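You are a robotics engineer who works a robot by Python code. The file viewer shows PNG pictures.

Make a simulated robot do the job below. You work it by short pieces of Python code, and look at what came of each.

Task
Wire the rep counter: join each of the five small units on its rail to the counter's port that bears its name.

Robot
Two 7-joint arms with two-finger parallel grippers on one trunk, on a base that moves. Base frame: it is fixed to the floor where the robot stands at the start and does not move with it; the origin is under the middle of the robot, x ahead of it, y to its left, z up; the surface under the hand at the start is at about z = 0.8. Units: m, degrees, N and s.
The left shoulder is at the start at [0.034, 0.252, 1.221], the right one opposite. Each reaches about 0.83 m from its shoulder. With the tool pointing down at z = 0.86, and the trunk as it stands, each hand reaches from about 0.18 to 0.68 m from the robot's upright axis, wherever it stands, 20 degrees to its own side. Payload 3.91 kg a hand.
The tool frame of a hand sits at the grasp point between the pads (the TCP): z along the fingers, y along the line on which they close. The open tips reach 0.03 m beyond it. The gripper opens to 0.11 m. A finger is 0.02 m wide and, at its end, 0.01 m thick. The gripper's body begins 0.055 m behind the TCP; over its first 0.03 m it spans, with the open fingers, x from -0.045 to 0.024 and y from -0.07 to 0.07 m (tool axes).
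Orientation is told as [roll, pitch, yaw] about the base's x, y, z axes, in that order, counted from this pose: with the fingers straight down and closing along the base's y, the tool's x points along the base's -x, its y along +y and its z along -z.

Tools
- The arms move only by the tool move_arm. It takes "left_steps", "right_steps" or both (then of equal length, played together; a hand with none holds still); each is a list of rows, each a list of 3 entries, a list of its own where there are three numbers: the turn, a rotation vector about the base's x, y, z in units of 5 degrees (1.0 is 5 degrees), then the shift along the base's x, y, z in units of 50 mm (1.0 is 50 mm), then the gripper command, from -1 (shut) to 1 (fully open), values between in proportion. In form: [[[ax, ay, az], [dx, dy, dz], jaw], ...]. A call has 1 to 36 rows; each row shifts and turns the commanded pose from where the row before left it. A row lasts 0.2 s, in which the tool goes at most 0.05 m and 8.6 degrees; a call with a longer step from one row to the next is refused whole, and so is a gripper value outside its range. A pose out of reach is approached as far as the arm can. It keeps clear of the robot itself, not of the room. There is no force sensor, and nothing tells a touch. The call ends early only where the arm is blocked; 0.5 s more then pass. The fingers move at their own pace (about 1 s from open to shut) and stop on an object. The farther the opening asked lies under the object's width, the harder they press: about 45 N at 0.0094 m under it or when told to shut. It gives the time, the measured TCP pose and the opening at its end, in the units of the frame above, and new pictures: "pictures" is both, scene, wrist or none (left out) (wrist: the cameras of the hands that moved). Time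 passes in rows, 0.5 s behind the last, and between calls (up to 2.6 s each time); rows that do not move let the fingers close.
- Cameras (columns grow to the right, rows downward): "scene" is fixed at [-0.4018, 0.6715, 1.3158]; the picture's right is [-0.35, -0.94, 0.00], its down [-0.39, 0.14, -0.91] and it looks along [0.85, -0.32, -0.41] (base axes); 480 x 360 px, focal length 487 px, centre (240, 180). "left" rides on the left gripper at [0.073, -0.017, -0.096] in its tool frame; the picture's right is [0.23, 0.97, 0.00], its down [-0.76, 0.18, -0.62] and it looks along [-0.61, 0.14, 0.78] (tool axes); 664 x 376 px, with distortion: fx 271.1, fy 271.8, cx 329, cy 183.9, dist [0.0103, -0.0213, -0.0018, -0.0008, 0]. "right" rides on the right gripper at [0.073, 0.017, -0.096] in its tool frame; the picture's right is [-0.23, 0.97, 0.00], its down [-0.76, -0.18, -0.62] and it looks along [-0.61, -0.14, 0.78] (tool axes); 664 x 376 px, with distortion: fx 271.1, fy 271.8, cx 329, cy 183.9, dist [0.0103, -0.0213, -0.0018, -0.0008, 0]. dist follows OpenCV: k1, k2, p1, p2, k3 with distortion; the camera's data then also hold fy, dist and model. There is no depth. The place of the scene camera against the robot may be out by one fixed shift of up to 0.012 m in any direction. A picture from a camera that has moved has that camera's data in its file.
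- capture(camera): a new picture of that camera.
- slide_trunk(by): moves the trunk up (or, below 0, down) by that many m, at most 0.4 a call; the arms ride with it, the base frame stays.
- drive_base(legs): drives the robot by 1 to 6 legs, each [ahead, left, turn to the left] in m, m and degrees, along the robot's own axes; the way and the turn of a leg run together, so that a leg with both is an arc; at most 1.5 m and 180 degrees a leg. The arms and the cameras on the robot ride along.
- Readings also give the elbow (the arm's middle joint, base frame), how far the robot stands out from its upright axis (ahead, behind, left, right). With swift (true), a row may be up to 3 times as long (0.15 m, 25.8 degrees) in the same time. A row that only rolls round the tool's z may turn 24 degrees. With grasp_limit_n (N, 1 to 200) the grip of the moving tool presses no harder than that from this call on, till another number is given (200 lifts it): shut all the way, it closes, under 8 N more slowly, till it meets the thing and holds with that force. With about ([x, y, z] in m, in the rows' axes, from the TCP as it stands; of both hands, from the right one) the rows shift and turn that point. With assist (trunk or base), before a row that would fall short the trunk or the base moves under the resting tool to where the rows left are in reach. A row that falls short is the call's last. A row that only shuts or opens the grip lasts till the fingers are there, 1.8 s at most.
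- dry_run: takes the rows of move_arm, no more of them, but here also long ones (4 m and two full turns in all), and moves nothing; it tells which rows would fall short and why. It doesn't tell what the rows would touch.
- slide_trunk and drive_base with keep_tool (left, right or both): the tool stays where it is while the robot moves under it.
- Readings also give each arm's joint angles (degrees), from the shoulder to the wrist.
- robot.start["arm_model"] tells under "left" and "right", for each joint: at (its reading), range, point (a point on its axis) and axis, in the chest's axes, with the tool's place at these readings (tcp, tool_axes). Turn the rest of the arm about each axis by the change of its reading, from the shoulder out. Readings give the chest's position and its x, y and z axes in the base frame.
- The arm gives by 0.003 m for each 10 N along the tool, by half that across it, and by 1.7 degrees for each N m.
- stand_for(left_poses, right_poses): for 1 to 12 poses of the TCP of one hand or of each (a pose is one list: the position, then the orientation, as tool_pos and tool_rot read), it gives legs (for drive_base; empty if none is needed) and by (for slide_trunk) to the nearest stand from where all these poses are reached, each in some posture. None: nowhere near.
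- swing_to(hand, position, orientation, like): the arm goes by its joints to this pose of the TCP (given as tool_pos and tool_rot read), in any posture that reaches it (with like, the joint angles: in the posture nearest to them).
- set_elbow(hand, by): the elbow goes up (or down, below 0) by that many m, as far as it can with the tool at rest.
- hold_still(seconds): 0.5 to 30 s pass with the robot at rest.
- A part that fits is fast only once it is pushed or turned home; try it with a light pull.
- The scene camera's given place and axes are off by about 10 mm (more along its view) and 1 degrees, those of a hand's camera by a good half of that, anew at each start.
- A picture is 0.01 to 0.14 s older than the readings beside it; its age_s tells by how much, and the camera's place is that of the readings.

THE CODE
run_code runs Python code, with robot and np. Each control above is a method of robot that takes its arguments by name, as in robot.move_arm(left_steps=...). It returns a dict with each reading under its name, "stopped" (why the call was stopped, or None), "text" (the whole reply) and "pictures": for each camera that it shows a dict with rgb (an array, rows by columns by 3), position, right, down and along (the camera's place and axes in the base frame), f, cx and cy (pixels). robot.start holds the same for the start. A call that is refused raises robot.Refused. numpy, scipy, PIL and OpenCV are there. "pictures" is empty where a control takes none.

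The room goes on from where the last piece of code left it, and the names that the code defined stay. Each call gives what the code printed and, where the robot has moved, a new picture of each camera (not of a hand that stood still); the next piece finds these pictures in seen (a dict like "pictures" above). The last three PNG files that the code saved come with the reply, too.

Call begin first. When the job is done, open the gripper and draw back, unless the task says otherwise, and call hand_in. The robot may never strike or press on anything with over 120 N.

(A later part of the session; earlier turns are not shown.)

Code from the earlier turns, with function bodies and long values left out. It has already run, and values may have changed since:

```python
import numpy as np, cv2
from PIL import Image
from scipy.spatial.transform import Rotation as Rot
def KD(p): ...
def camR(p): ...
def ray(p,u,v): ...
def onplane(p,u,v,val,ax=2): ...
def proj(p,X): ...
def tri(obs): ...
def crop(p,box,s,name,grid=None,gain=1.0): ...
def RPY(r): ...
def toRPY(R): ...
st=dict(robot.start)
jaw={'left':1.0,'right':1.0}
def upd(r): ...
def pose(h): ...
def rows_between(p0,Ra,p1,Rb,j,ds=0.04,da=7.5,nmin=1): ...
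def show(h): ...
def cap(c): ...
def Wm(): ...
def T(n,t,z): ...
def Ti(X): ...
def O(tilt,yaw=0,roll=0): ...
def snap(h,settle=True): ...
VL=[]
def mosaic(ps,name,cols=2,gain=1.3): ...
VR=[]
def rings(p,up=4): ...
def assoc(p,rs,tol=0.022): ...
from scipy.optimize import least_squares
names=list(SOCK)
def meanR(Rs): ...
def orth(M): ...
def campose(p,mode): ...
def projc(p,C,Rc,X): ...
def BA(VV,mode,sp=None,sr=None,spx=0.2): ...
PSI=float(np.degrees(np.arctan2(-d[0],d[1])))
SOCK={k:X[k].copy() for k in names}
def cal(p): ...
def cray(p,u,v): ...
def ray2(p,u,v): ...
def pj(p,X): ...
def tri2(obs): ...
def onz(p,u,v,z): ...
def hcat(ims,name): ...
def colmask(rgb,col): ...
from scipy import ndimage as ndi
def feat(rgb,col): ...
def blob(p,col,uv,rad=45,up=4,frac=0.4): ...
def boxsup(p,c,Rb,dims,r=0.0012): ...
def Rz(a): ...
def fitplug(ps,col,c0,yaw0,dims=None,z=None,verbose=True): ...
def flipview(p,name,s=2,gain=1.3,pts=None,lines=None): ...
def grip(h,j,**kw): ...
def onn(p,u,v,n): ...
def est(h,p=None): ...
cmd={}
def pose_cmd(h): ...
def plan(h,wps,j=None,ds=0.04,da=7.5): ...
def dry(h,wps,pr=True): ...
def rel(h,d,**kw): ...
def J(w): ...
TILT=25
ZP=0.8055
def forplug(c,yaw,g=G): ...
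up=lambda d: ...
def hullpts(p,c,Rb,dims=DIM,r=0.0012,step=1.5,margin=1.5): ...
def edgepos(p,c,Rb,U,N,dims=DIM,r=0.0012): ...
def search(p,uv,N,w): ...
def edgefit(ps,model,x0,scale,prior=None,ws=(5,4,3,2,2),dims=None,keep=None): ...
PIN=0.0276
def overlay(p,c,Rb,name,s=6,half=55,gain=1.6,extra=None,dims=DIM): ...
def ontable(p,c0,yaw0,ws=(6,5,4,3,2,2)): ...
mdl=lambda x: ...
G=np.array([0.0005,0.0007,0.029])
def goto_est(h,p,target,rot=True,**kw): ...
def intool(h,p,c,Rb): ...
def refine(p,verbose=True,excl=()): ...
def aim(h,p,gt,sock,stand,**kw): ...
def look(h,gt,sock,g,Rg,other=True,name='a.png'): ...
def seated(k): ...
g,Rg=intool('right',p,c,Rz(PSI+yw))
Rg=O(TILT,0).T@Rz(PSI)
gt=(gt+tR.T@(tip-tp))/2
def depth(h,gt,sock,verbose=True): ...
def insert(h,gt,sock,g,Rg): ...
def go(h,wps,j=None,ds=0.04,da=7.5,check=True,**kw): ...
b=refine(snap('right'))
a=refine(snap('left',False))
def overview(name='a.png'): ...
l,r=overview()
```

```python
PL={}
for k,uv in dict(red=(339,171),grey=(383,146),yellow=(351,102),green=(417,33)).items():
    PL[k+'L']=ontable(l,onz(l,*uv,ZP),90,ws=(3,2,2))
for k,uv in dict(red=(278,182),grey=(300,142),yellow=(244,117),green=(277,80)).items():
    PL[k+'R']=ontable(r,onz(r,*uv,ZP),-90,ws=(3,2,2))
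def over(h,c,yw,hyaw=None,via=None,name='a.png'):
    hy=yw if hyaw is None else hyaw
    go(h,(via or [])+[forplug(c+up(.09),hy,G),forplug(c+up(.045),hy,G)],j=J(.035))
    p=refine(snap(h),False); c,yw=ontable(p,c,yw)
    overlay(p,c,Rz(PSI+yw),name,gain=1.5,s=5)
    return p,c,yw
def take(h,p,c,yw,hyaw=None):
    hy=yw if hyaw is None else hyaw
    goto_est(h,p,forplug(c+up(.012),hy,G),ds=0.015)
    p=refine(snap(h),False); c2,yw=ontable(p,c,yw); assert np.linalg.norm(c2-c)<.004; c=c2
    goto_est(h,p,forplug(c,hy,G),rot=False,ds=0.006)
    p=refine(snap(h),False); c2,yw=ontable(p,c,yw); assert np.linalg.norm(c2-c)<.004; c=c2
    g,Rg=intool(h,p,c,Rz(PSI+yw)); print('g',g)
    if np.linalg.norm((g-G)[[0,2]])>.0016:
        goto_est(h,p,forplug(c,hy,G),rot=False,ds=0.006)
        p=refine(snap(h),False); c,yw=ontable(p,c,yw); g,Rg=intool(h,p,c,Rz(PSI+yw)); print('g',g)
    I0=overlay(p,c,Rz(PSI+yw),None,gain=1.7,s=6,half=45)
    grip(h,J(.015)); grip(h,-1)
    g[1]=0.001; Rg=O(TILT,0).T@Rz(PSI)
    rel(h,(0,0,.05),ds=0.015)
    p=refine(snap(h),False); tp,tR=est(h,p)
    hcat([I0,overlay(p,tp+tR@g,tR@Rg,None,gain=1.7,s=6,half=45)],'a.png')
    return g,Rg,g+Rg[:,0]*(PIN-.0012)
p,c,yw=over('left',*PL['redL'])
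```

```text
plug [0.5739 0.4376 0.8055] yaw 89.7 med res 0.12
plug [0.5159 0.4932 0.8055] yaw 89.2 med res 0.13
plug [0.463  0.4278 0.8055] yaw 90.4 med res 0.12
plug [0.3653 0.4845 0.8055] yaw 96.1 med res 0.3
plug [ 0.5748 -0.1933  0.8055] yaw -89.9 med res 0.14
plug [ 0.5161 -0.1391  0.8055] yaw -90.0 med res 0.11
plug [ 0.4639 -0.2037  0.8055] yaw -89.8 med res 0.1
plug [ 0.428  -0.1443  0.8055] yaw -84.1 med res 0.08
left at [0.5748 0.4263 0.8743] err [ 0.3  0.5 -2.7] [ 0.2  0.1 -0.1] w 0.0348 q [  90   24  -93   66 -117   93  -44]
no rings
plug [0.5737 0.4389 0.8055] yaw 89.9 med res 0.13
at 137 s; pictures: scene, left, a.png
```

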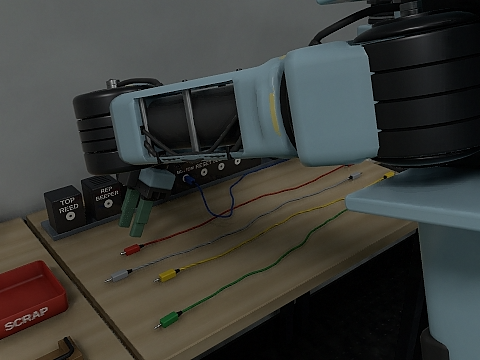

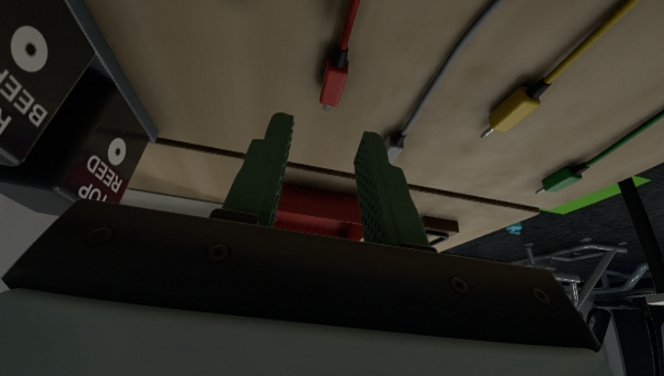

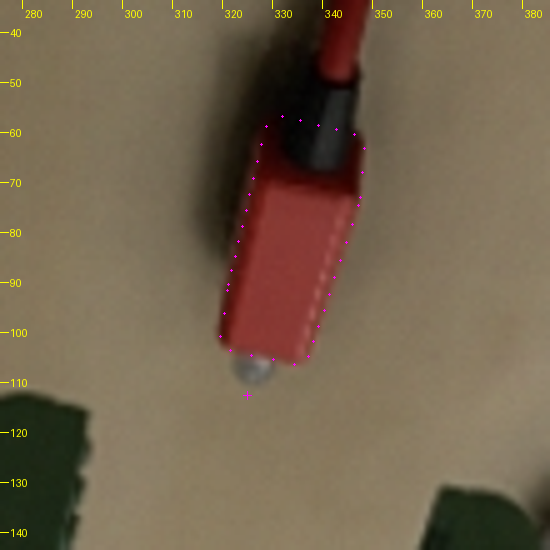

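```python
ims=[overlay(l,*( (PL[k][0],Rz(PSI+PL[k][1])) ),None,s=7,half=24,gain=1.7) for k in('redL','greyL','yellowL','greenL')]
ims2=[overlay(r,*( (PL[k][0],Rz(PSI+PL[k][1])) ),None,s=7,half=24,gain=1.4) for k in('redR','greyR','yellowR','greenR')]
A=hcat(ims,None);B=hcat(ims2,None);I=Image.new('RGB',(A.width,A.height*2));I.paste(A,(0,0));I.paste(B,(0,A.height));I.save('a.png')
hcat([overlay(VL[0],PL['redL'][0],Rz(PSI+90),None,s=9,half=30),overlay(VR[1],PL['redR'][0],Rz(PSI-90),None,s=8,half=36,gain=1.3)],'b.png')
for k in ('cBATT','uBATT','uBOT','cTOP'):
    print(k,[round(v['obs'][k]['ratio']**.5,2) for v in VL+VR if k in v['obs']])
```

```text
cBATT [0.33, 0.34, 0.29, 0.33, 0.36, 0.35, 0.35, 0.36]
uBATT [0.34, 0.35, 0.35, 0.35, 0.36, 0.27]
uBOT [0.29, 0.28, 0.28, 0.29, 0.28, 0.29, 0.29]
cTOP [0.22, 0.28, 0.27, 0.29, 0.28, 0.29, 0.29]
at 137 s; pictures: a.png, b.png
```

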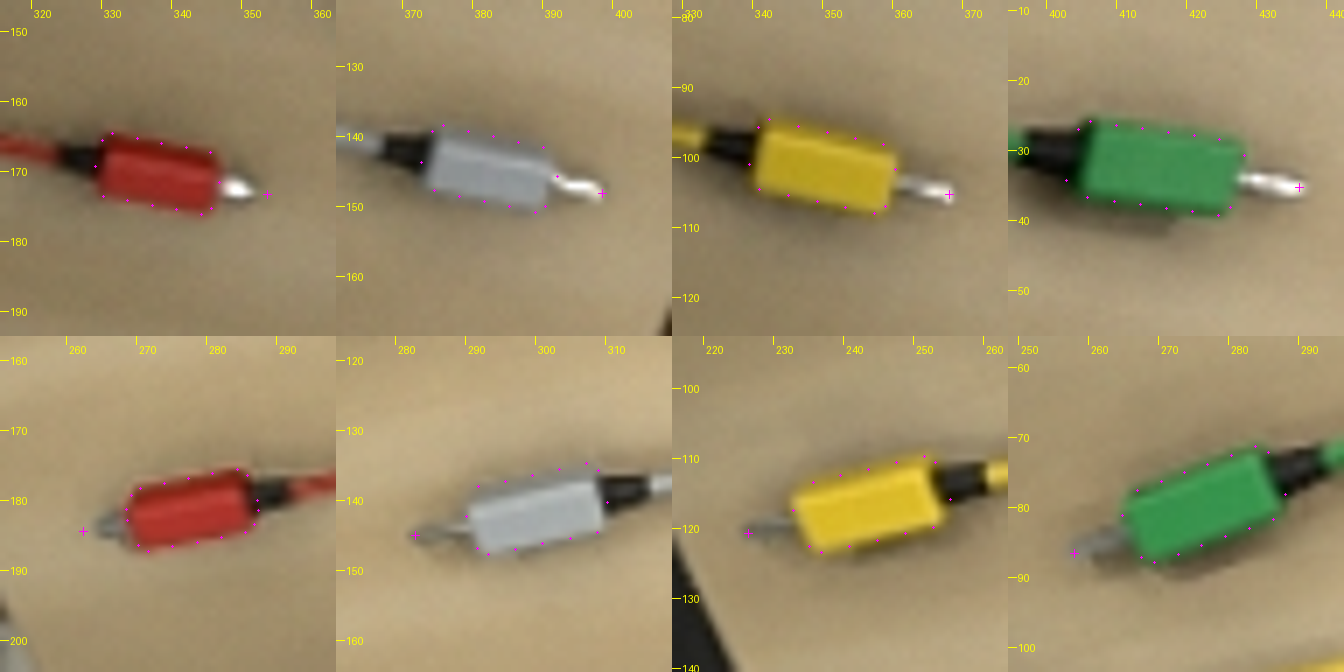

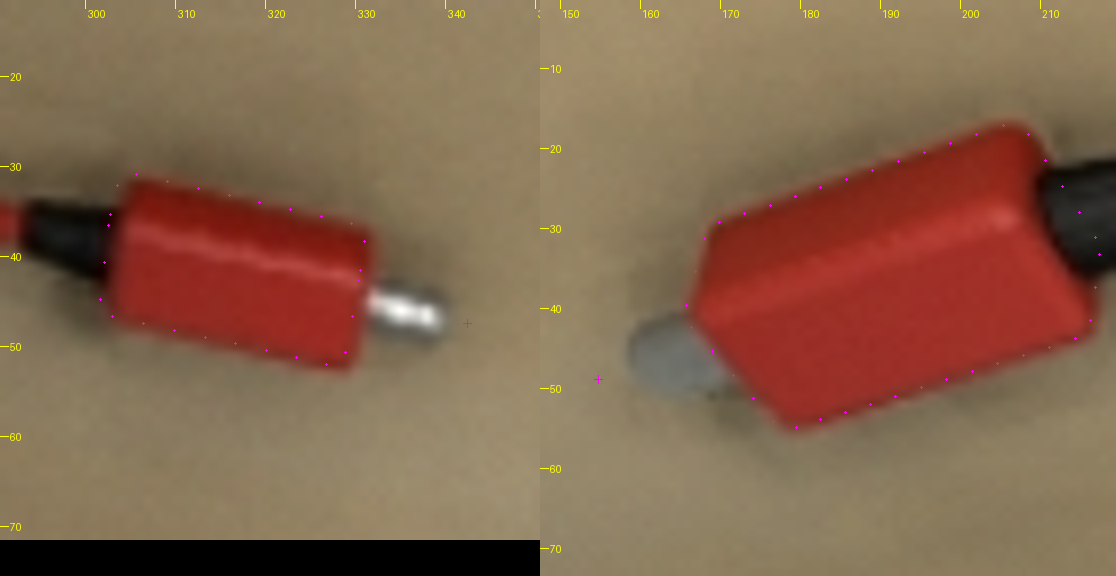

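```python
PIN=0.0231
g,Rg,gt=take('left',p,c,yw)
```

```text
left at [0.5746 0.4276 0.8449] err [ 1.   1.3 -2. ] [ 0.   0.  -0.3] w 0.0348 q [  88   23  -94   62 -119   90  -44]
no rings
plug [0.5739 0.4386 0.8055] yaw 90.8 med res 0.14
left at [0.5731 0.4251 0.8318] err [-0.1 -0.  -2.6] [ 0.   0.1 -0.3] w 0.0348 q [  87   22  -94   60 -119   89  -44]
no rings
plug [0.5734 0.4385 0.8055] yaw 90.4 med res 0.18
g [-0.0005  0.      0.0301]
left width 0.015 pos [0.5733 0.4248 0.8322]
left width 0.0105 pos [0.5732 0.4249 0.8322]
left at [0.5723 0.4246 0.8825] err [-0.9 -0.5 -1.9] [ 0.   0.  -0.3] w 0.0105 q [  91   25  -93   67 -117   94  -44]
no rings
at 143 s; pictures: scene, left, a.png
```

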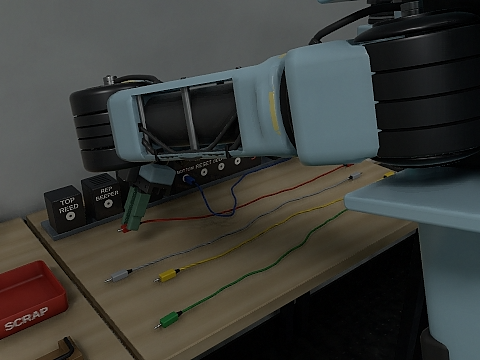

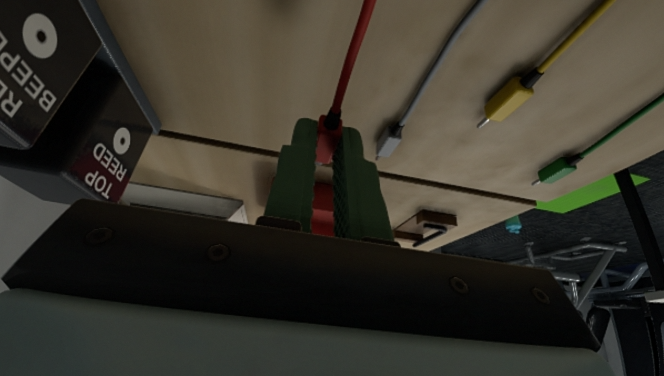

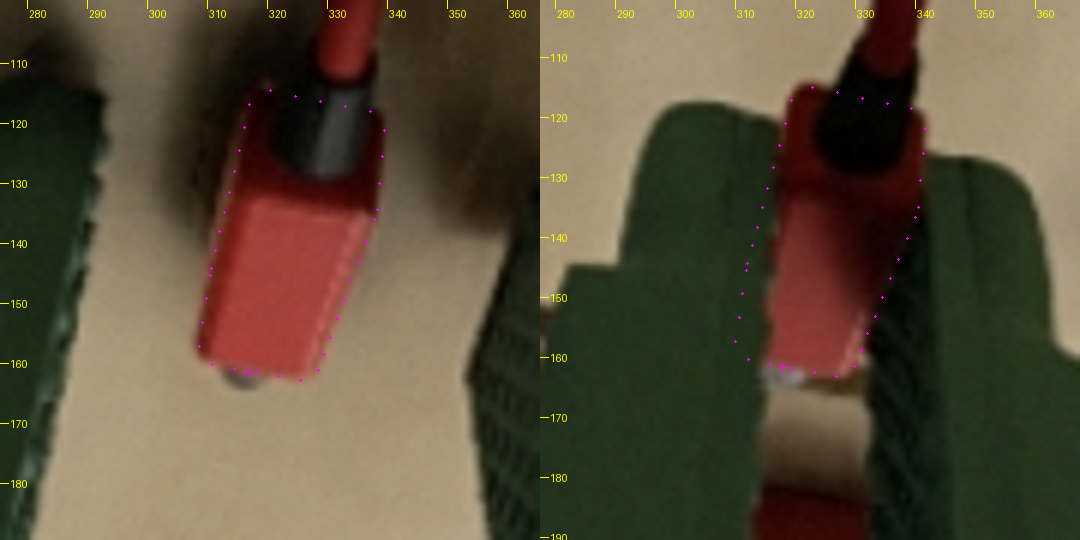

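```python
def approach(h,gt,sock,g,Rg,stand=.004):
    d,e,b=depth(h,gt,sock); aim(h,b,gt,sock,stand,ds=0.01)
    d,e,b=depth(h,gt,sock); aim(h,b,gt,sock,.002,ds=0.005)
    return look(h,gt,sock,g,Rg)
go('left',[forplug(T(.59,.40,.865),50,g),forplug(T(.62,.35,.86),15,g),forplug(T(.655,.332,.849),0,g)],ds=0.025,da=6)
go('right',[(T(.52,.05,1.0),O(25,20)),(T(.57,.12,.94),O(33,35))],j=-1)
b,a=approach('left',gt,'uBATT',g,Rg)
```

```text
left at [0.6426 0.3307 0.8741] err [ 0.7 -0.3 -2. ] [ 0.3 -0.   0.1] w 0.0105 q [  94   24 -100   69 -118   57 -122]
right at [0.5706 0.1213 0.9406] err [0.6 1.3 0.6] [-0.1  0.   0.2] w 0.0001 q [  94   25  -93   90 -121   54 -144]
   tip-socket [-26.53   2.4    3.25] cmd err [ 1.4   0.12 -1.44] rings ['uTOP', 'uBEEP', 'cRES']
tip-socket mm [-26.5291   2.3956   3.2521] move [21.3291 -2.3956 -3.2521]
left at [0.665  0.3288 0.8706] err [ 1.8  0.2 -2.2] [0.2 0.1 0.1] w 0.0105 q [  93   20  -99   60 -116   56 -127]
   tip-socket [-5.69 -0.46 -1.05] cmd err [ 0.88 -0.33 -2.52] rings ['uTOP', 'uBEEP', 'cRES']
tip-socket mm [-5.6916 -0.4637 -1.0452] move [2.4916 0.4637 1.0452]
left at [0.6666 0.3284 0.87  ] err [ 0.9 -0.7 -3.9] [ 0.2 -0.1  0.1] w 0.0105 q [  93   20  -99   60 -115   55 -128]
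left ['uTOP', 'uBEEP', 'cRES'] shift [ 0.18  0.23 -0.08] [-0.06  0.   -0.04] maxres px 0.07
tip-socket mm [-3.0168  0.0205 -0.1708] cmd err [ 1.0475 -0.3131 -2.7129] axis [1.     0.0006 0.0009] w 0.0105
right ['cBEEP', 'cTOP', 'cBATT'] shift [ 0.37 -0.17  0.33] [-0.02 -0.03  0.  ] maxres px 0.03
at 151 s; pictures: scene, right, left, a.png
```

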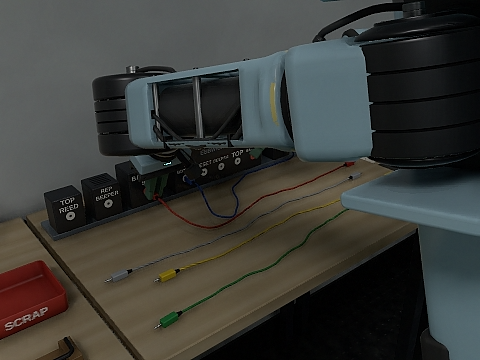

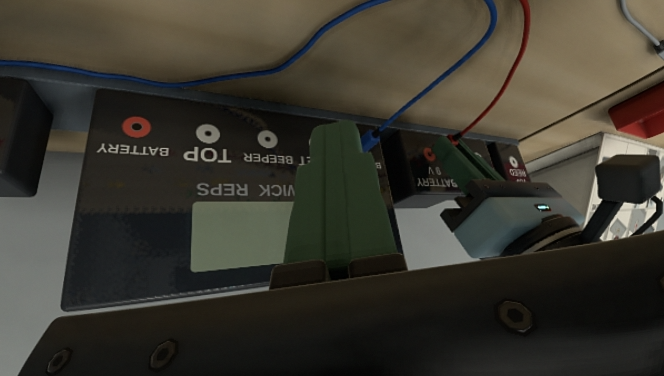

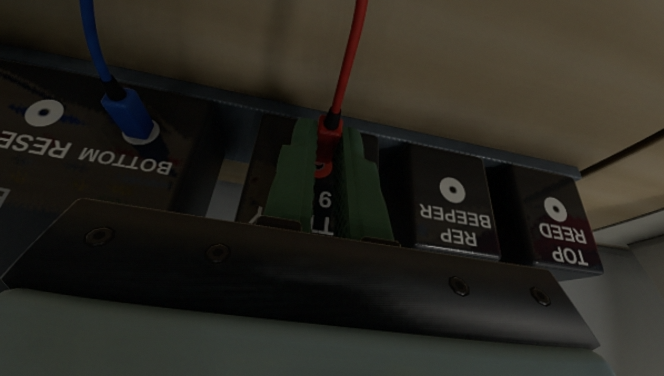

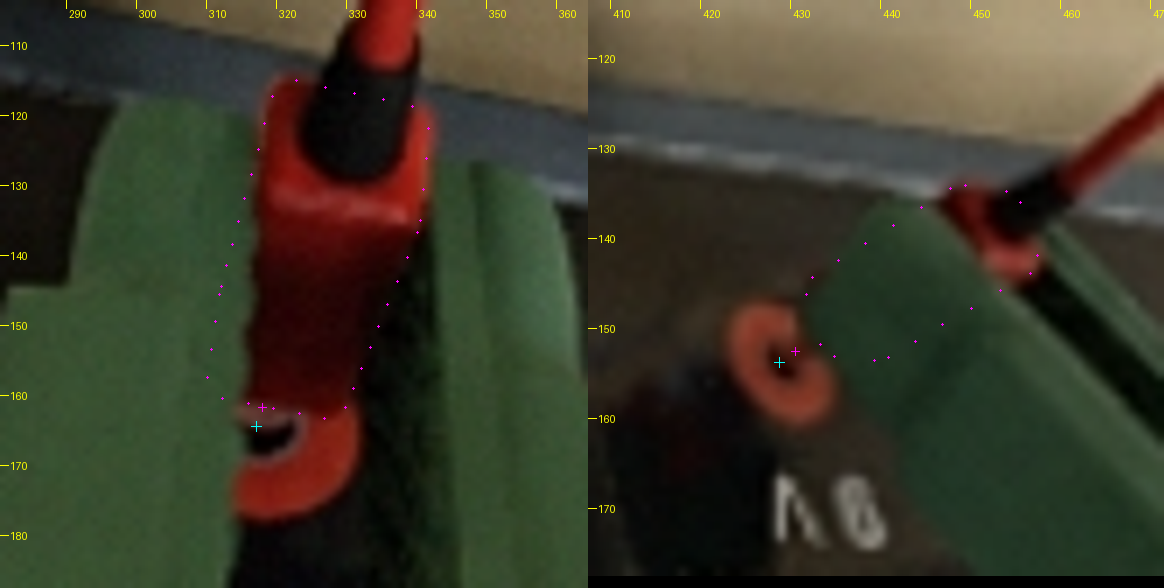

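```python
def insert(h,gt,sock,g,Rg):
    full=(PIN-.0136-.0012)*1000-1.2
    d,e0,b=depth(h,gt,sock)
    rel(h,(0.0003,-d[1]/1000*.6,-d[2]/1000*.6))
    rel(h,((-d[0]+5.0)/1000,0,0),ds=0.0015)
    d,e,b=depth(h,gt,sock)
    if d[0]<0.8:
        print('not entering'); look(h,gt,sock,g,Rg); rel(h,(-.008,0,0),ds=0.002); return None
    for i in range(7):
        step=max(.002,min(.006,(full+1.5-d[0])/1000))
        rel(h,(step,0,0),ds=0.0013)
        d2,e,b=depth(h,gt,sock); adv=d2[0]-d[0]; d=d2
        if (adv<0.6 and e0[0]-e[0]>5.5) or e0[0]-e[0]>8: break
    print('depth along view',d[0]+1.66*d[2],'expected',full)
    look(h,gt,sock,g,Rg)
    return (e0[0]-e[0])/1000
def release(h,lag,gt,sock):
    rel(h,(-lag-.0008,0,0),ds=0.002); depth(h,gt,sock)
    rel(h,(.0048,0,0),ds=0.002); rel(h,(-.0035,0,0),ds=0.002); depth(h,gt,sock)
    grip(h,J(.026))
    rel(h,(-.008,0,.05),ds=0.01)
    o='right' if h=='left' else 'left'; gn={'left':2.2,'right':1.5}
    b=refine(snap(h),False);a=refine(snap(o,False),False)
    hcat([overlay(b,seated(sock),Rz(PSI),None,s=6,half=42,gain=gn[h]),overlay(a,seated(sock),Rz(PSI),None,s=9,half=28,gain=gn[o])],'b.png')
lag=insert('left',gt,'uBATT',g,Rg); print(lag)
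```

```text
tip-socket [-3.05  0.08 -0.2 ] cmd err [ 1.02 -0.25 -2.73] rings ['uTOP', 'uBEEP', 'cRES']
left at [0.666  0.3298 0.8722] err [ 0.1  0.8 -1.8] [ 0.2 -0.1  0.1] w 0.0105 q [  93   20  -99   60 -115   56 -127]
left at [0.6719 0.329  0.8721] err [-2.1 -0.  -1.9] [0.3 0.4 0.3] w 0.0105 q [  93   19  -98   57 -114   55 -130]
   tip-socket [1.87 0.12 0.19] cmd err [-2.2  -0.22 -2.2 ] rings ['uTOP', 'uBEEP', 'cRES']
left at [0.6756 0.3286 0.872 ] err [-4.5 -0.4 -2. ] [0.4 0.6 0.2] w 0.0105 q [  93   18  -98   54 -113   55 -132]
   tip-socket [6.69 0.19 0.07] cmd err [-3.24 -0.14 -2.14] rings ['uTOP', 'uBEEP']
left at [0.6775 0.3296 0.8719] err [-4.6  0.5 -2.1] [0.2 0.9 0. ] w 0.0105 q [  93   17  -98   54 -112   55 -132]
   tip-socket [7.83 0.32 0.02] cmd err [-4.02  0.02 -2.09] rings ['uTOP', 'uBEEP']
left at [0.6776 0.3296 0.872 ] err [-6.5  0.6 -2. ] [0.2 1.  0.1] w 0.0105 q [  93   17  -98   53 -112   55 -133]
   tip-socket [ 7.91  0.36 -0.04] cmd err [-5.85  0.01 -2.03] rings ['uTOP', 'uBEEP']
depth along view 7.851544824625792 expected 7.1000000000000005
left ['uTOP', 'uBEEP'] shift [ 0.12  0.09 -0.49] [ 0.    0.01 -0.03] maxres px 0.03
tip-socket mm [ 7.9227  0.3712 -0.0461] cmd err [-5.8348  0.0233 -2.0401] axis [ 0.9998  0.0014 -0.0183] w 0.0105
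right ['uBEEP', 'cBEEP', 'cTOP', 'cBATT'] shift [-0.08 -0.99  0.05] [-0.04 -0.    0.05] maxres px 0.06
0.006866390976187695
at 159 s; pictures: scene, left, a.png
```

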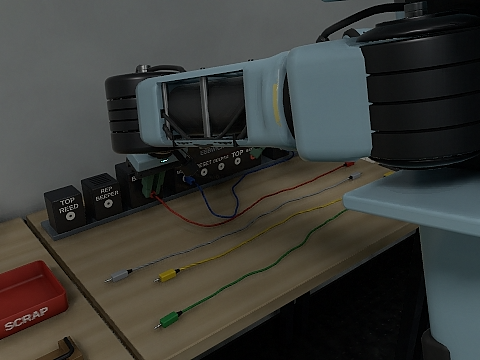

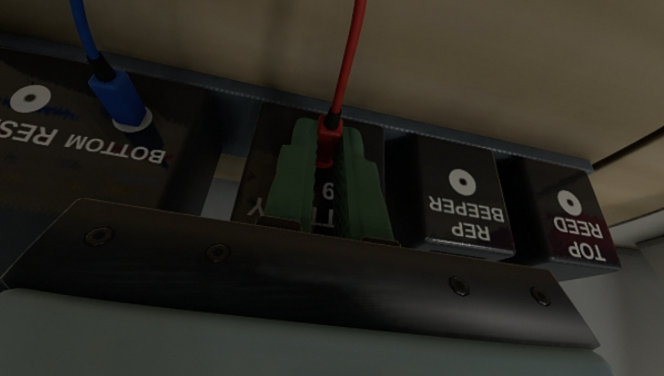

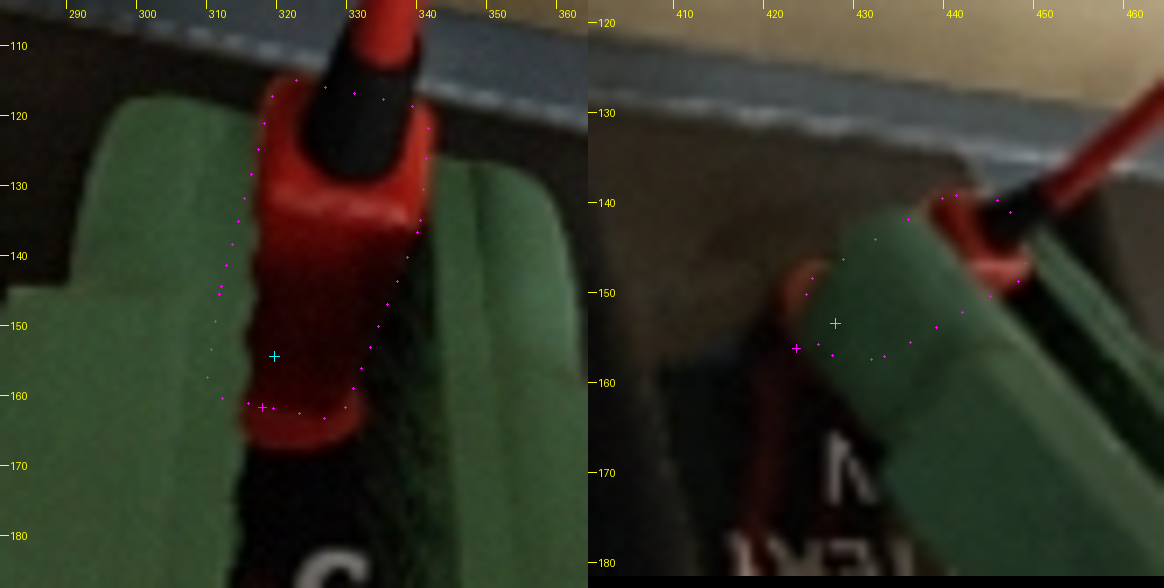

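```python
release('left',lag,gt,'uBATT')
go('left',[(T(.56,.36,.96),O(25,0)),(T(.50,.42,1.0),O(25,0))])
p,c,yw=over('right',*PL['redR'],via=[(T(.53,-.02,.96),O(25,0))])
```

```text
left at [0.6772 0.3296 0.8716] err [ 0.8  0.6 -2.4] [0.3 0.2 0.3] w 0.0105 q [  93   18  -98   55 -114   55 -131]
   tip-socket [ 8.32  0.64 -0.26] cmd err [ 1.73  0.26 -2.88] rings ['uTOP', 'uBEEP']
left at [0.6774 0.3296 0.8718] err [-3.8  0.6 -2.2] [ 0.2  0.8 -0.1] w 0.0105 q [  93   17  -98   54 -113   55 -132]
left at [0.6773 0.3296 0.8716] err [-0.4  0.6 -2.4] [0.2 0.3 0. ] w 0.0105 q [  93   18  -98   55 -113   55 -131]
   tip-socket [8.   0.44 0.05] cmd err [ 0.25  0.22 -2.4 ] rings ['uTOP', 'uBEEP']
left width 0.0259 pos [0.6775 0.3299 0.8729]
left at [0.6708 0.3304 0.9223] err [ 1.1  1.4 -1.7] [ 0.1  0.3 -0. ] w 0.0259 q [  98   22  -97   64 -113   60 -128]
left at [0.4982 0.419  0.9986] err [-1.8 -1.  -1.4] [ 0.1  0.2 -0. ] w 0.0259 q [ 105   55  -97  117 -118   73 -111]
right at [ 0.5721 -0.1814  0.8758] err [-1.9  0.  -1.2] [-0.1  0.2 -0. ] w 0.0352 q [  88   32  -86   64 -123   91  -56]
no rings
plug [ 0.5748 -0.1897  0.8055] yaw -90.7 med res 0.12
at 171 s; pictures: scene, right, left, b.png, a.png
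```

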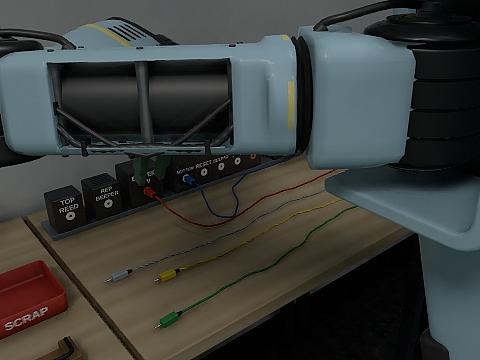

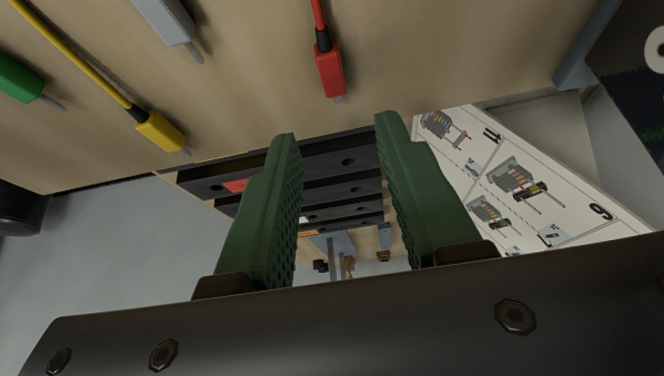

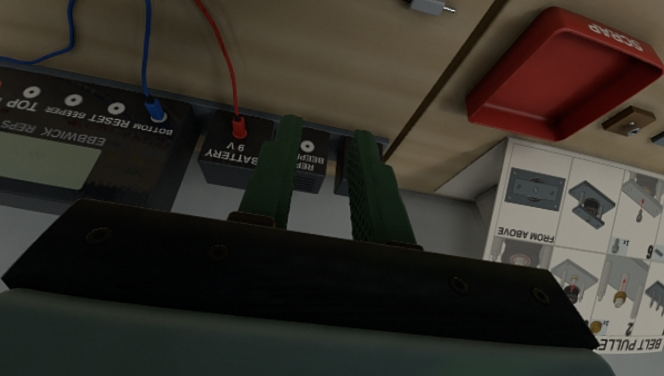

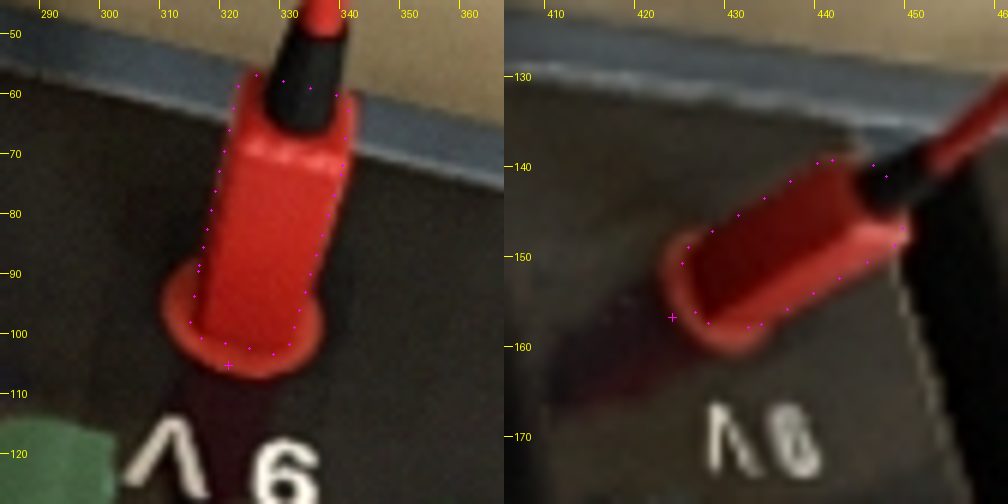

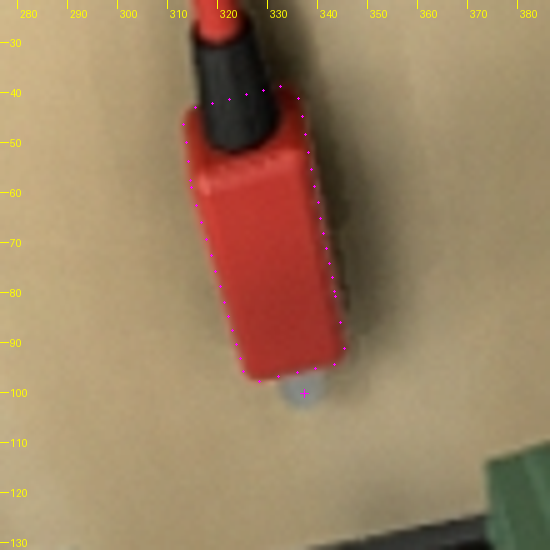

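```python
g,Rg,gt=take('right',p,c,yw)
import shutil; shutil.copy('a.png','c.png')
go('right',[forplug(T(.585,-.12,.87),-60,g),forplug(T(.60,-.03,.87),-20,g),forplug(T(.62,.03,.865),0,g),forplug(T(.655,.03,.849),0,g)],ds=0.025,da=6)
go('left',[(T(.57,.25,.95),O(33,-33))],j=-1)
b,a=approach('right',gt,'cBATT',g,Rg)
```

```text
right at [ 0.5748 -0.178   0.8453] err [-1.9  0.3 -1.3] [-0.   0.1  0.4] w 0.0352 q [  85   29  -87   58 -124   87  -57]
no rings
plug [ 0.5748 -0.1889  0.8055] yaw -91.4 med res 0.35
right at [ 0.5751 -0.1767  0.8325] err [-0.8  0.1 -1.3] [0.1 0.1 0.3] w 0.0352 q [  84   28  -87   56 -124   86  -57]
no rings
plug [ 0.5743 -0.19    0.8055] yaw -89.6 med res 0.28
g [0.0002 0.0001 0.0303]
right width 0.015 pos [ 0.5753 -0.1768  0.8329]
right width 0.0109 pos [ 0.5753 -0.1769  0.8329]
right at [ 0.5739 -0.1757  0.8817] err [-2.1  1.2 -2.1] [0.1 0.2 0.3] w 0.0109 q [  88   31  -86   63 -123   91  -56]
no rings
right at [0.6416 0.0304 0.8757] err [-0.7  1.4 -0.9] [-0.2 -0.   0.1] w 0.0109 q [  91   19  -94   64 -121   59 -126]
left at [0.5696 0.2504 0.9465] err [-0.4  0.4 -3.5] [ 0.1 -0.1 -0.1] w 0.0001 q [  99   31  -99   95 -120   52 -136]
   tip-socket [-29.21   0.32   3.16] cmd err [-1.37  0.04 -1.55] rings ['cRES', 'cBEEP', 'cTOP', 'uRES']
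tip-socket mm [-29.2097   0.3236   3.156 ] move [24.0097 -0.3236 -3.156 ]
right at [0.6654 0.0293 0.8709] err [-1.   0.6 -2.5] [ 0.   0.1 -0.1] w 0.0109 q [  90   14  -93   54 -118   57 -133]
   tip-socket [-4.94 -0.73 -0.64] cmd err [-1.09 -0.67 -2.16] rings ['cBEEP', 'cTOP', 'uRES']
tip-socket mm [-4.937  -0.7296 -0.6432] move [1.737  0.7296 0.6432]
right at [0.6673 0.0294 0.8728] err [-0.8 -0.  -1.3] [-0.1  0.1 -0. ] w 0.0109 q [  90   14  -92   53 -117   57 -133]
right ['cTOP', 'uRES'] shift [-0.37 -0.31  0.08] [-0.01  0.   -0.03] maxres px 0.01
tip-socket mm [-3.0198  0.1984  0.449 ] cmd err [-0.9186 -0.5145 -1.7297] axis [ 1.      0.0023 -0.0012] w 0.0109
left ['uBEEP', 'cBEEP', 'cTOP'] shift [ 0.04  0.31 -0.31] [-0.09  0.02  0.09] maxres px 0.08
at 186 s; pictures: scene, right, left, c.png, a.png
```

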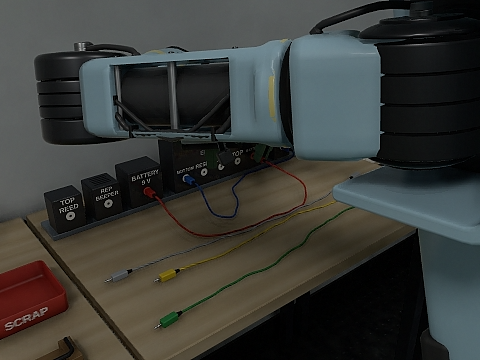

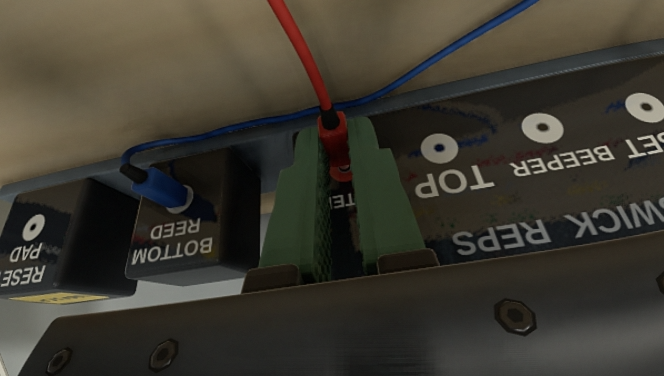

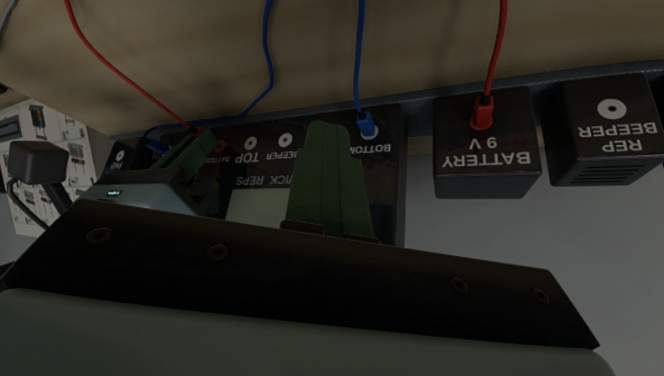

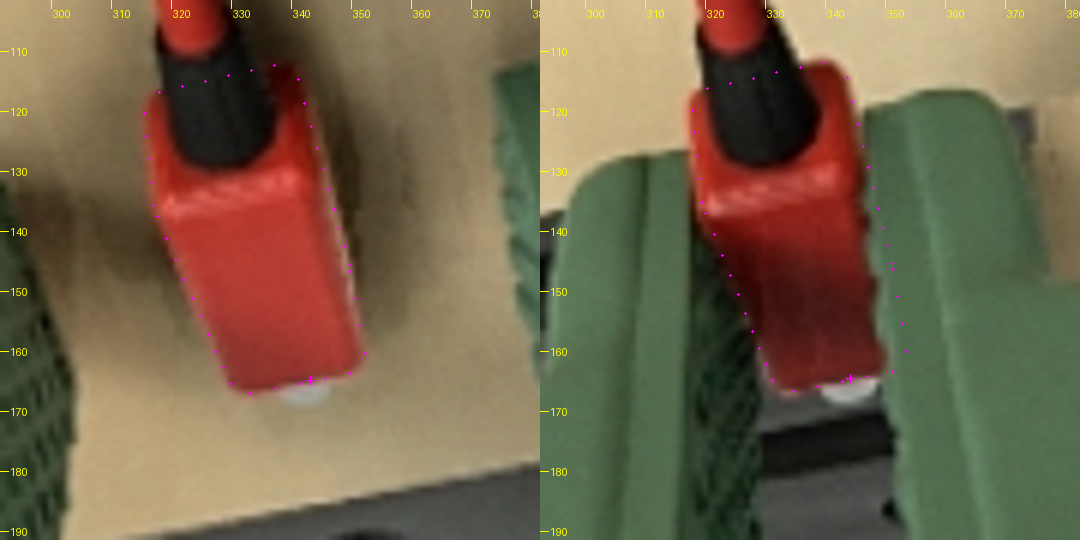

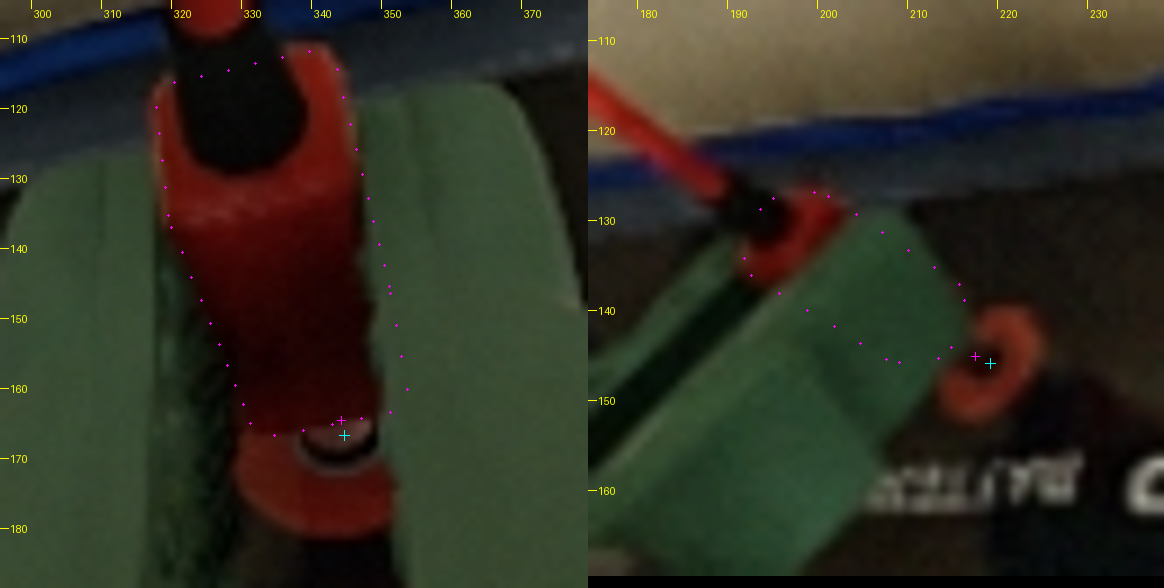

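```python
lag=insert('right',gt,'cBATT',g,Rg); print(lag)
d,e,b=depth('right',gt,'cBATT')
if lag and d[0]+1.66*d[2]>6.3: release('right',lag,gt,'cBATT')
```

```text
tip-socket [-2.94  0.08  0.36] cmd err [-0.84 -0.6  -1.81] rings ['cTOP', 'uRES']
right at [0.6673 0.029  0.8727] err [-1.1 -0.4 -1.1] [-0.1 -0.   0.1] w 0.0109 q [  90   14  -93   53 -117   57 -133]
right at [0.6728 0.0291 0.8722] err [-3.5 -0.3 -1.6] [-0.   0.5  0. ] w 0.0109 q [  90   12  -92   50 -116   57 -136]
   tip-socket [ 2.36  0.16 -0.24] cmd err [-3.57 -0.47 -1.94] rings ['cTOP', 'uRES']
right at [0.6785 0.0294 0.8715] err [-3.8  0.  -2.3] [-0.2  0.7 -0. ] w 0.0109 q [  90   11  -92   46 -115   57 -138]
   tip-socket [ 8.14  0.24 -0.43] cmd err [-3.74 -0.24 -2.06] rings ['cTOP', 'uRES']
right at [0.6786 0.0293 0.8716] err [-5.7 -0.  -2.2] [-0.2  0.8  0.1] w 0.0109 q [  90   11  -92   46 -115   57 -138]
   tip-socket [ 7.77  0.09 -0.18] cmd err [-6.04 -0.53 -1.73] rings ['cTOP', 'uRES']
right at [0.6786 0.0293 0.8716] err [-7.7 -0.  -2.2] [-0.2  0.9  0.1] w 0.0109 q [  90   10  -92   45 -115   57 -139]
   tip-socket [ 7.88  0.14 -0.26] cmd err [-7.87 -0.41 -1.74] rings ['cTOP', 'uRES']
depth along view 7.4433433837730485 expected 7.1000000000000005
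right ['cTOP', 'uRES'] shift [-0.03 -0.84  0.34] [-0.04 -0.01 -0.02] maxres px 0.01
tip-socket mm [ 7.9686  0.1719 -0.3321] cmd err [-7.728  -0.3493 -1.7445] axis [ 0.9999  0.0001 -0.0171] w 0.0109
left ['uBEEP', 'cBEEP', 'cTOP'] shift [-0.53 -0.46 -0.12] [-0.15  0.04  0.01] maxres px 0.04
0.007028568688162947
   tip-socket [ 7.97  0.17 -0.34] cmd err [-7.72 -0.35 -1.75] rings ['cTOP', 'uRES']
right at [0.6783 0.0293 0.8712] err [-0.2 -0.  -2.6] [-0.1  0.1  0.1] w 0.0109 q [  90   12  -92   48 -116   56 -137]
   tip-socket [ 8.03  0.18 -0.3 ] cmd err [-0.27 -0.42 -2.25] rings ['cTOP', 'uRES']
right at [0.6785 0.0293 0.8714] err [-4.8 -0.1 -2.4] [-0.1  0.5  0.1] w 0.0109 q [  90   11  -92   46 -115   56 -138]
right at [0.6784 0.0293 0.8713] err [-1.4 -0.  -2.5] [-0.1  0.3  0.1] w 0.0109 q [  90   12  -92   48 -116   56 -137]
   tip-socket [ 7.91  0.13 -0.24] cmd err [-1.59 -0.46 -2.06] rings ['cTOP', 'uRES']
right width 0.0255 pos [0.6786 0.0299 0.8719]
right at [0.6688 0.0279 0.922 ] err [-3.  -1.4 -1.8] [ 0.3 -0.  -0. ] w 0.0255 q [  95   16  -91   58 -115   62 -133]
at 200 s; pictures: scene, right, a.png, b.png
```

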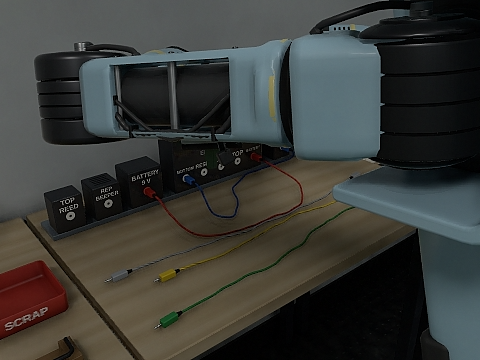

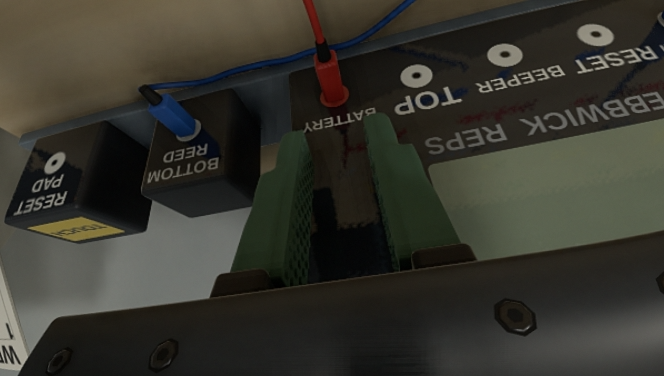

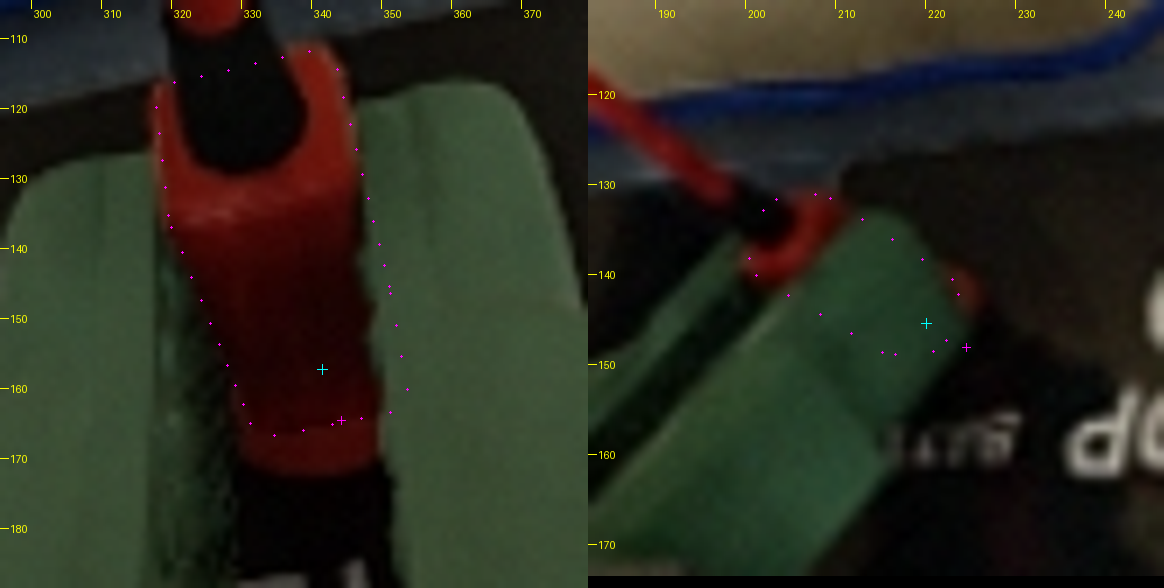

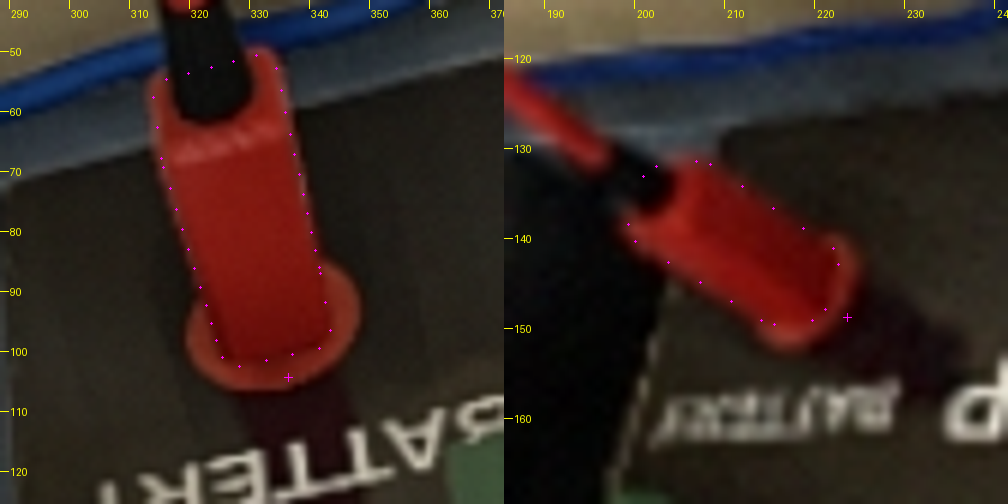

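```python
PIN=0.0276
ANG=np.radians(np.arange(0,360,5))
def circ(k,rad): return SOCK[k]+np.stack([np.zeros_like(ANG),rad*np.cos(ANG),rad*np.sin(ANG)],1)@Wm().T
def samp(im,uv): return cv2.remap(im,uv[:,0:1].astype(np.float32),uv[:,1:2].astype(np.float32),cv2.INTER_LINEAR,borderMode=cv2.BORDER_CONSTANT)[:,0]
def arcs(p,k,rad,w=3):
    P=circ(k,rad)
    if (SOCK[k]-p['C'])@p['Rc'][:,2]<0.04: return None
    uv=pj(p,P)
    if uv.min()<5 or uv[:,0].max()>658 or uv[:,1].max()>370: return None
    tg=np.roll(uv,-1,0)-np.roll(uv,1,0); N=np.stack([tg[:,1],-tg[:,0]],1); N/=np.linalg.norm(N,axis=1,keepdims=True)
    N*=np.sign(((uv-uv.mean(0))*N).sum(1))[:,None]
    im=p['rgb'].astype(np.float32); s_=np.arange(-w-2.5,w+2.51,.25)
    pr=cv2.remap(im[...,0],(uv[:,0:1]+N[:,0:1]*s_).astype(np.float32),(uv[:,1:2]+N[:,1:2]*s_).astype(np.float32),cv2.INTER_LINEAR)
    d=-ndi.gaussian_filter1d(pr,2,axis=1,order=1); d[:,abs(s_)>w]=0
    kk=d.argmax(1); ii=np.arange(len(kk))
    hi=pr[ii,np.clip(kk-7,0,None)]; lo=pr[ii,np.clip(kk+7,0,len(s_)-1)]; mid=(hi+lo)/2
    off=np.array([np.interp(-mid[i],-np.minimum.accumulate(pr[i,max(0,kk[i]-7):kk[i]+8]),s_[max(0,kk[i]-7):kk[i]+8]) for i in ii])
    q=uv+N*off[:,None]
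    ci=samp(im,q-N*1.8)+2; co=samp(im,q+N*2.2)+2
    white=(ci.min(1)>0.75*ci.max(1))
    dark=(co.max(1)<0.55*ci[:,0])&(co[:,1]<1.12*co[:,0]+1)&(co[:,2]<1.25*co[:,0]+2)
    ok=white&dark&(hi-lo>20)
    ok=ok&np.roll(ok,1)&np.roll(ok,-1)
    if ok.sum()<8: return None
    return P[ok],q[ok],N[ok]
WH=[k for k in names if 'BATT' not in k]
# ring radius
o_=[]
for v in VL+VR:
    for k in v['obs']:
        if k in WH:
            A=arcs(v,k,.0095)
            if A is not None and len(A[0])>50:
                P,q,N=A; e=((q-pj(v,P))*N).sum(1); e2=((pj(v,SOCK[k]+(P-SOCK[k])*(10.5/9.5))-pj(v,P))*N).sum(1)
                o_.append(9.5+(e*e2).sum()/(e2*e2).sum())
RAD=np.median(o_)/1000; print(RAD,np.std(o_))
def refine2(p,verbose=True):
    cal(p); C,Rc=p['C'],p['Rc']; used={}
    for w in (4,2.5,1.5):
        used={k:A for k in WH for A in [arcs(p,k,RAD,w)] if A is not None}
        if not used:
            p['C'],p['Rc']=C,Rc; p['obs2']={}; return p
        P,q,N=[np.concatenate([A[i] for A in used.values()]) for i in range(3)]
        def f(x):
            e=((projc(p,C+x[:3],Rot.from_rotvec(x[3:]).as_matrix()@Rc,P)-q)*N).sum(1)/(0.12*w+.1)
            e=np.sign(e)*np.sqrt(np.log1p(e*e))*(0.12*w+.1)/0.45
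            return np.concatenate([e,x[:3]/0.0007,x[3:]/np.radians(0.08)])
        s=least_squares(f,np.concatenate([p['C']-C,Rot.from_matrix(p['Rc']@Rc.T).as_rotvec()]),x_scale=0.001)
        p['C']=C+s.x[:3]; p['Rc']=Rot.from_rotvec(s.x[3:]).as_matrix()@Rc
    p['obs2']={f'{k}:{len(A[0])}':1 for k,A in used.items()}
    if verbose: print(p['h'],list(p['obs2']),'shift',Ti(s.x[:3]*1000).round(2),'med',round(float(np.median(abs(s.fun[:-6])))*.45,2))
    return p
refine1=refine
for v in (b,a):
    refine1(v); c1=v['C'].copy(); refine2(v); print(Ti(v['C']-c1)*1000)
l,r=overview()
```

```text
0.009090619143648839 0.04822487596545519
right ['cTOP', 'uRES'] shift [-0.02 -0.85  0.34] [-0.04 -0.01 -0.02] maxres px 0.01
right ['cBEEP:66', 'cTOP:60', 'uBOT:27'] shift [ 0.03 -0.82  0.65] med 0.07
[0.0449 0.0274 0.313 ]
left ['uBEEP', 'cBEEP', 'cTOP'] shift [ 0.04  0.31 -0.31] [-0.09  0.02  0.09] maxres px 0.08
left ['uBEEP:72', 'cBOT:24', 'cBEEP:72', 'cTOP:72', 'uRES:72'] shift [ 0.03 -0.02 -0.21] med 0.06
[-0.018  -0.3328  0.0992]
left at [0.4206 0.3794 1.0771] err [ 0.6 -0.6 -2.9] [-0.   0.1  0. ] w 0.1101 q [ 112   48  -88  113  -80   96 -113]
right at [ 0.4183 -0.0712  1.0767] err [-1.7 -1.2 -3.3] [ 0.2 -0.2  0. ] w 0.1099 q [ 109   50  -85  111  -82   98 -120]
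no rings
at 206 s; pictures: scene, right, left
```

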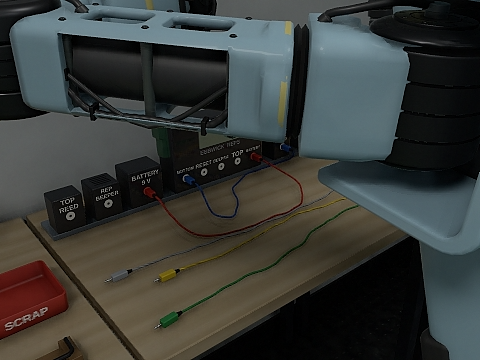

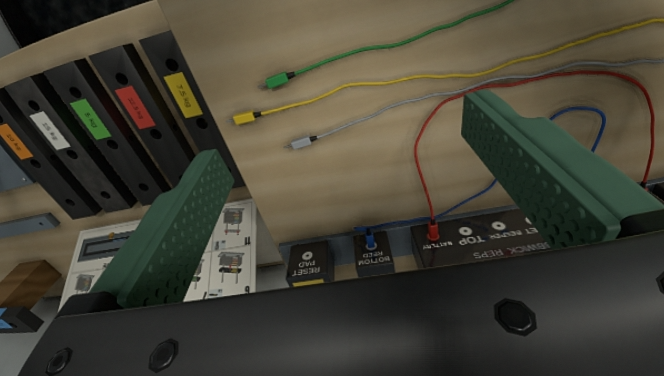

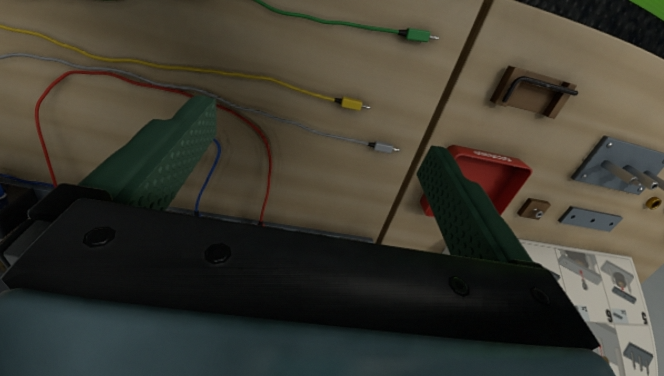

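```python
refine=refine2
PL['greyL']=ontable(l,onz(l,383,146,ZP),90,ws=(3,2,2))
PL['greyR']=ontable(r,onz(r,300,143,ZP),-80,ws=(3,3,2,2))
p,c,yw=over('left',*PL['greyL'])
```

```text
plug [0.5153 0.495  0.8055] yaw 89.9 med res 0.09
plug [ 0.5171 -0.1384  0.8055] yaw -75.9 med res 0.61
left at [0.5152 0.4828 0.875 ] err [-0.8 -0.4 -2. ] [-0.1  0.4 -0.2] w 0.035 q [  94   39 -102   86 -114   90  -36]
plug [0.5154 0.4945 0.8055] yaw 90.5 med res 0.31
at 210 s; pictures: scene, left, a.png
```

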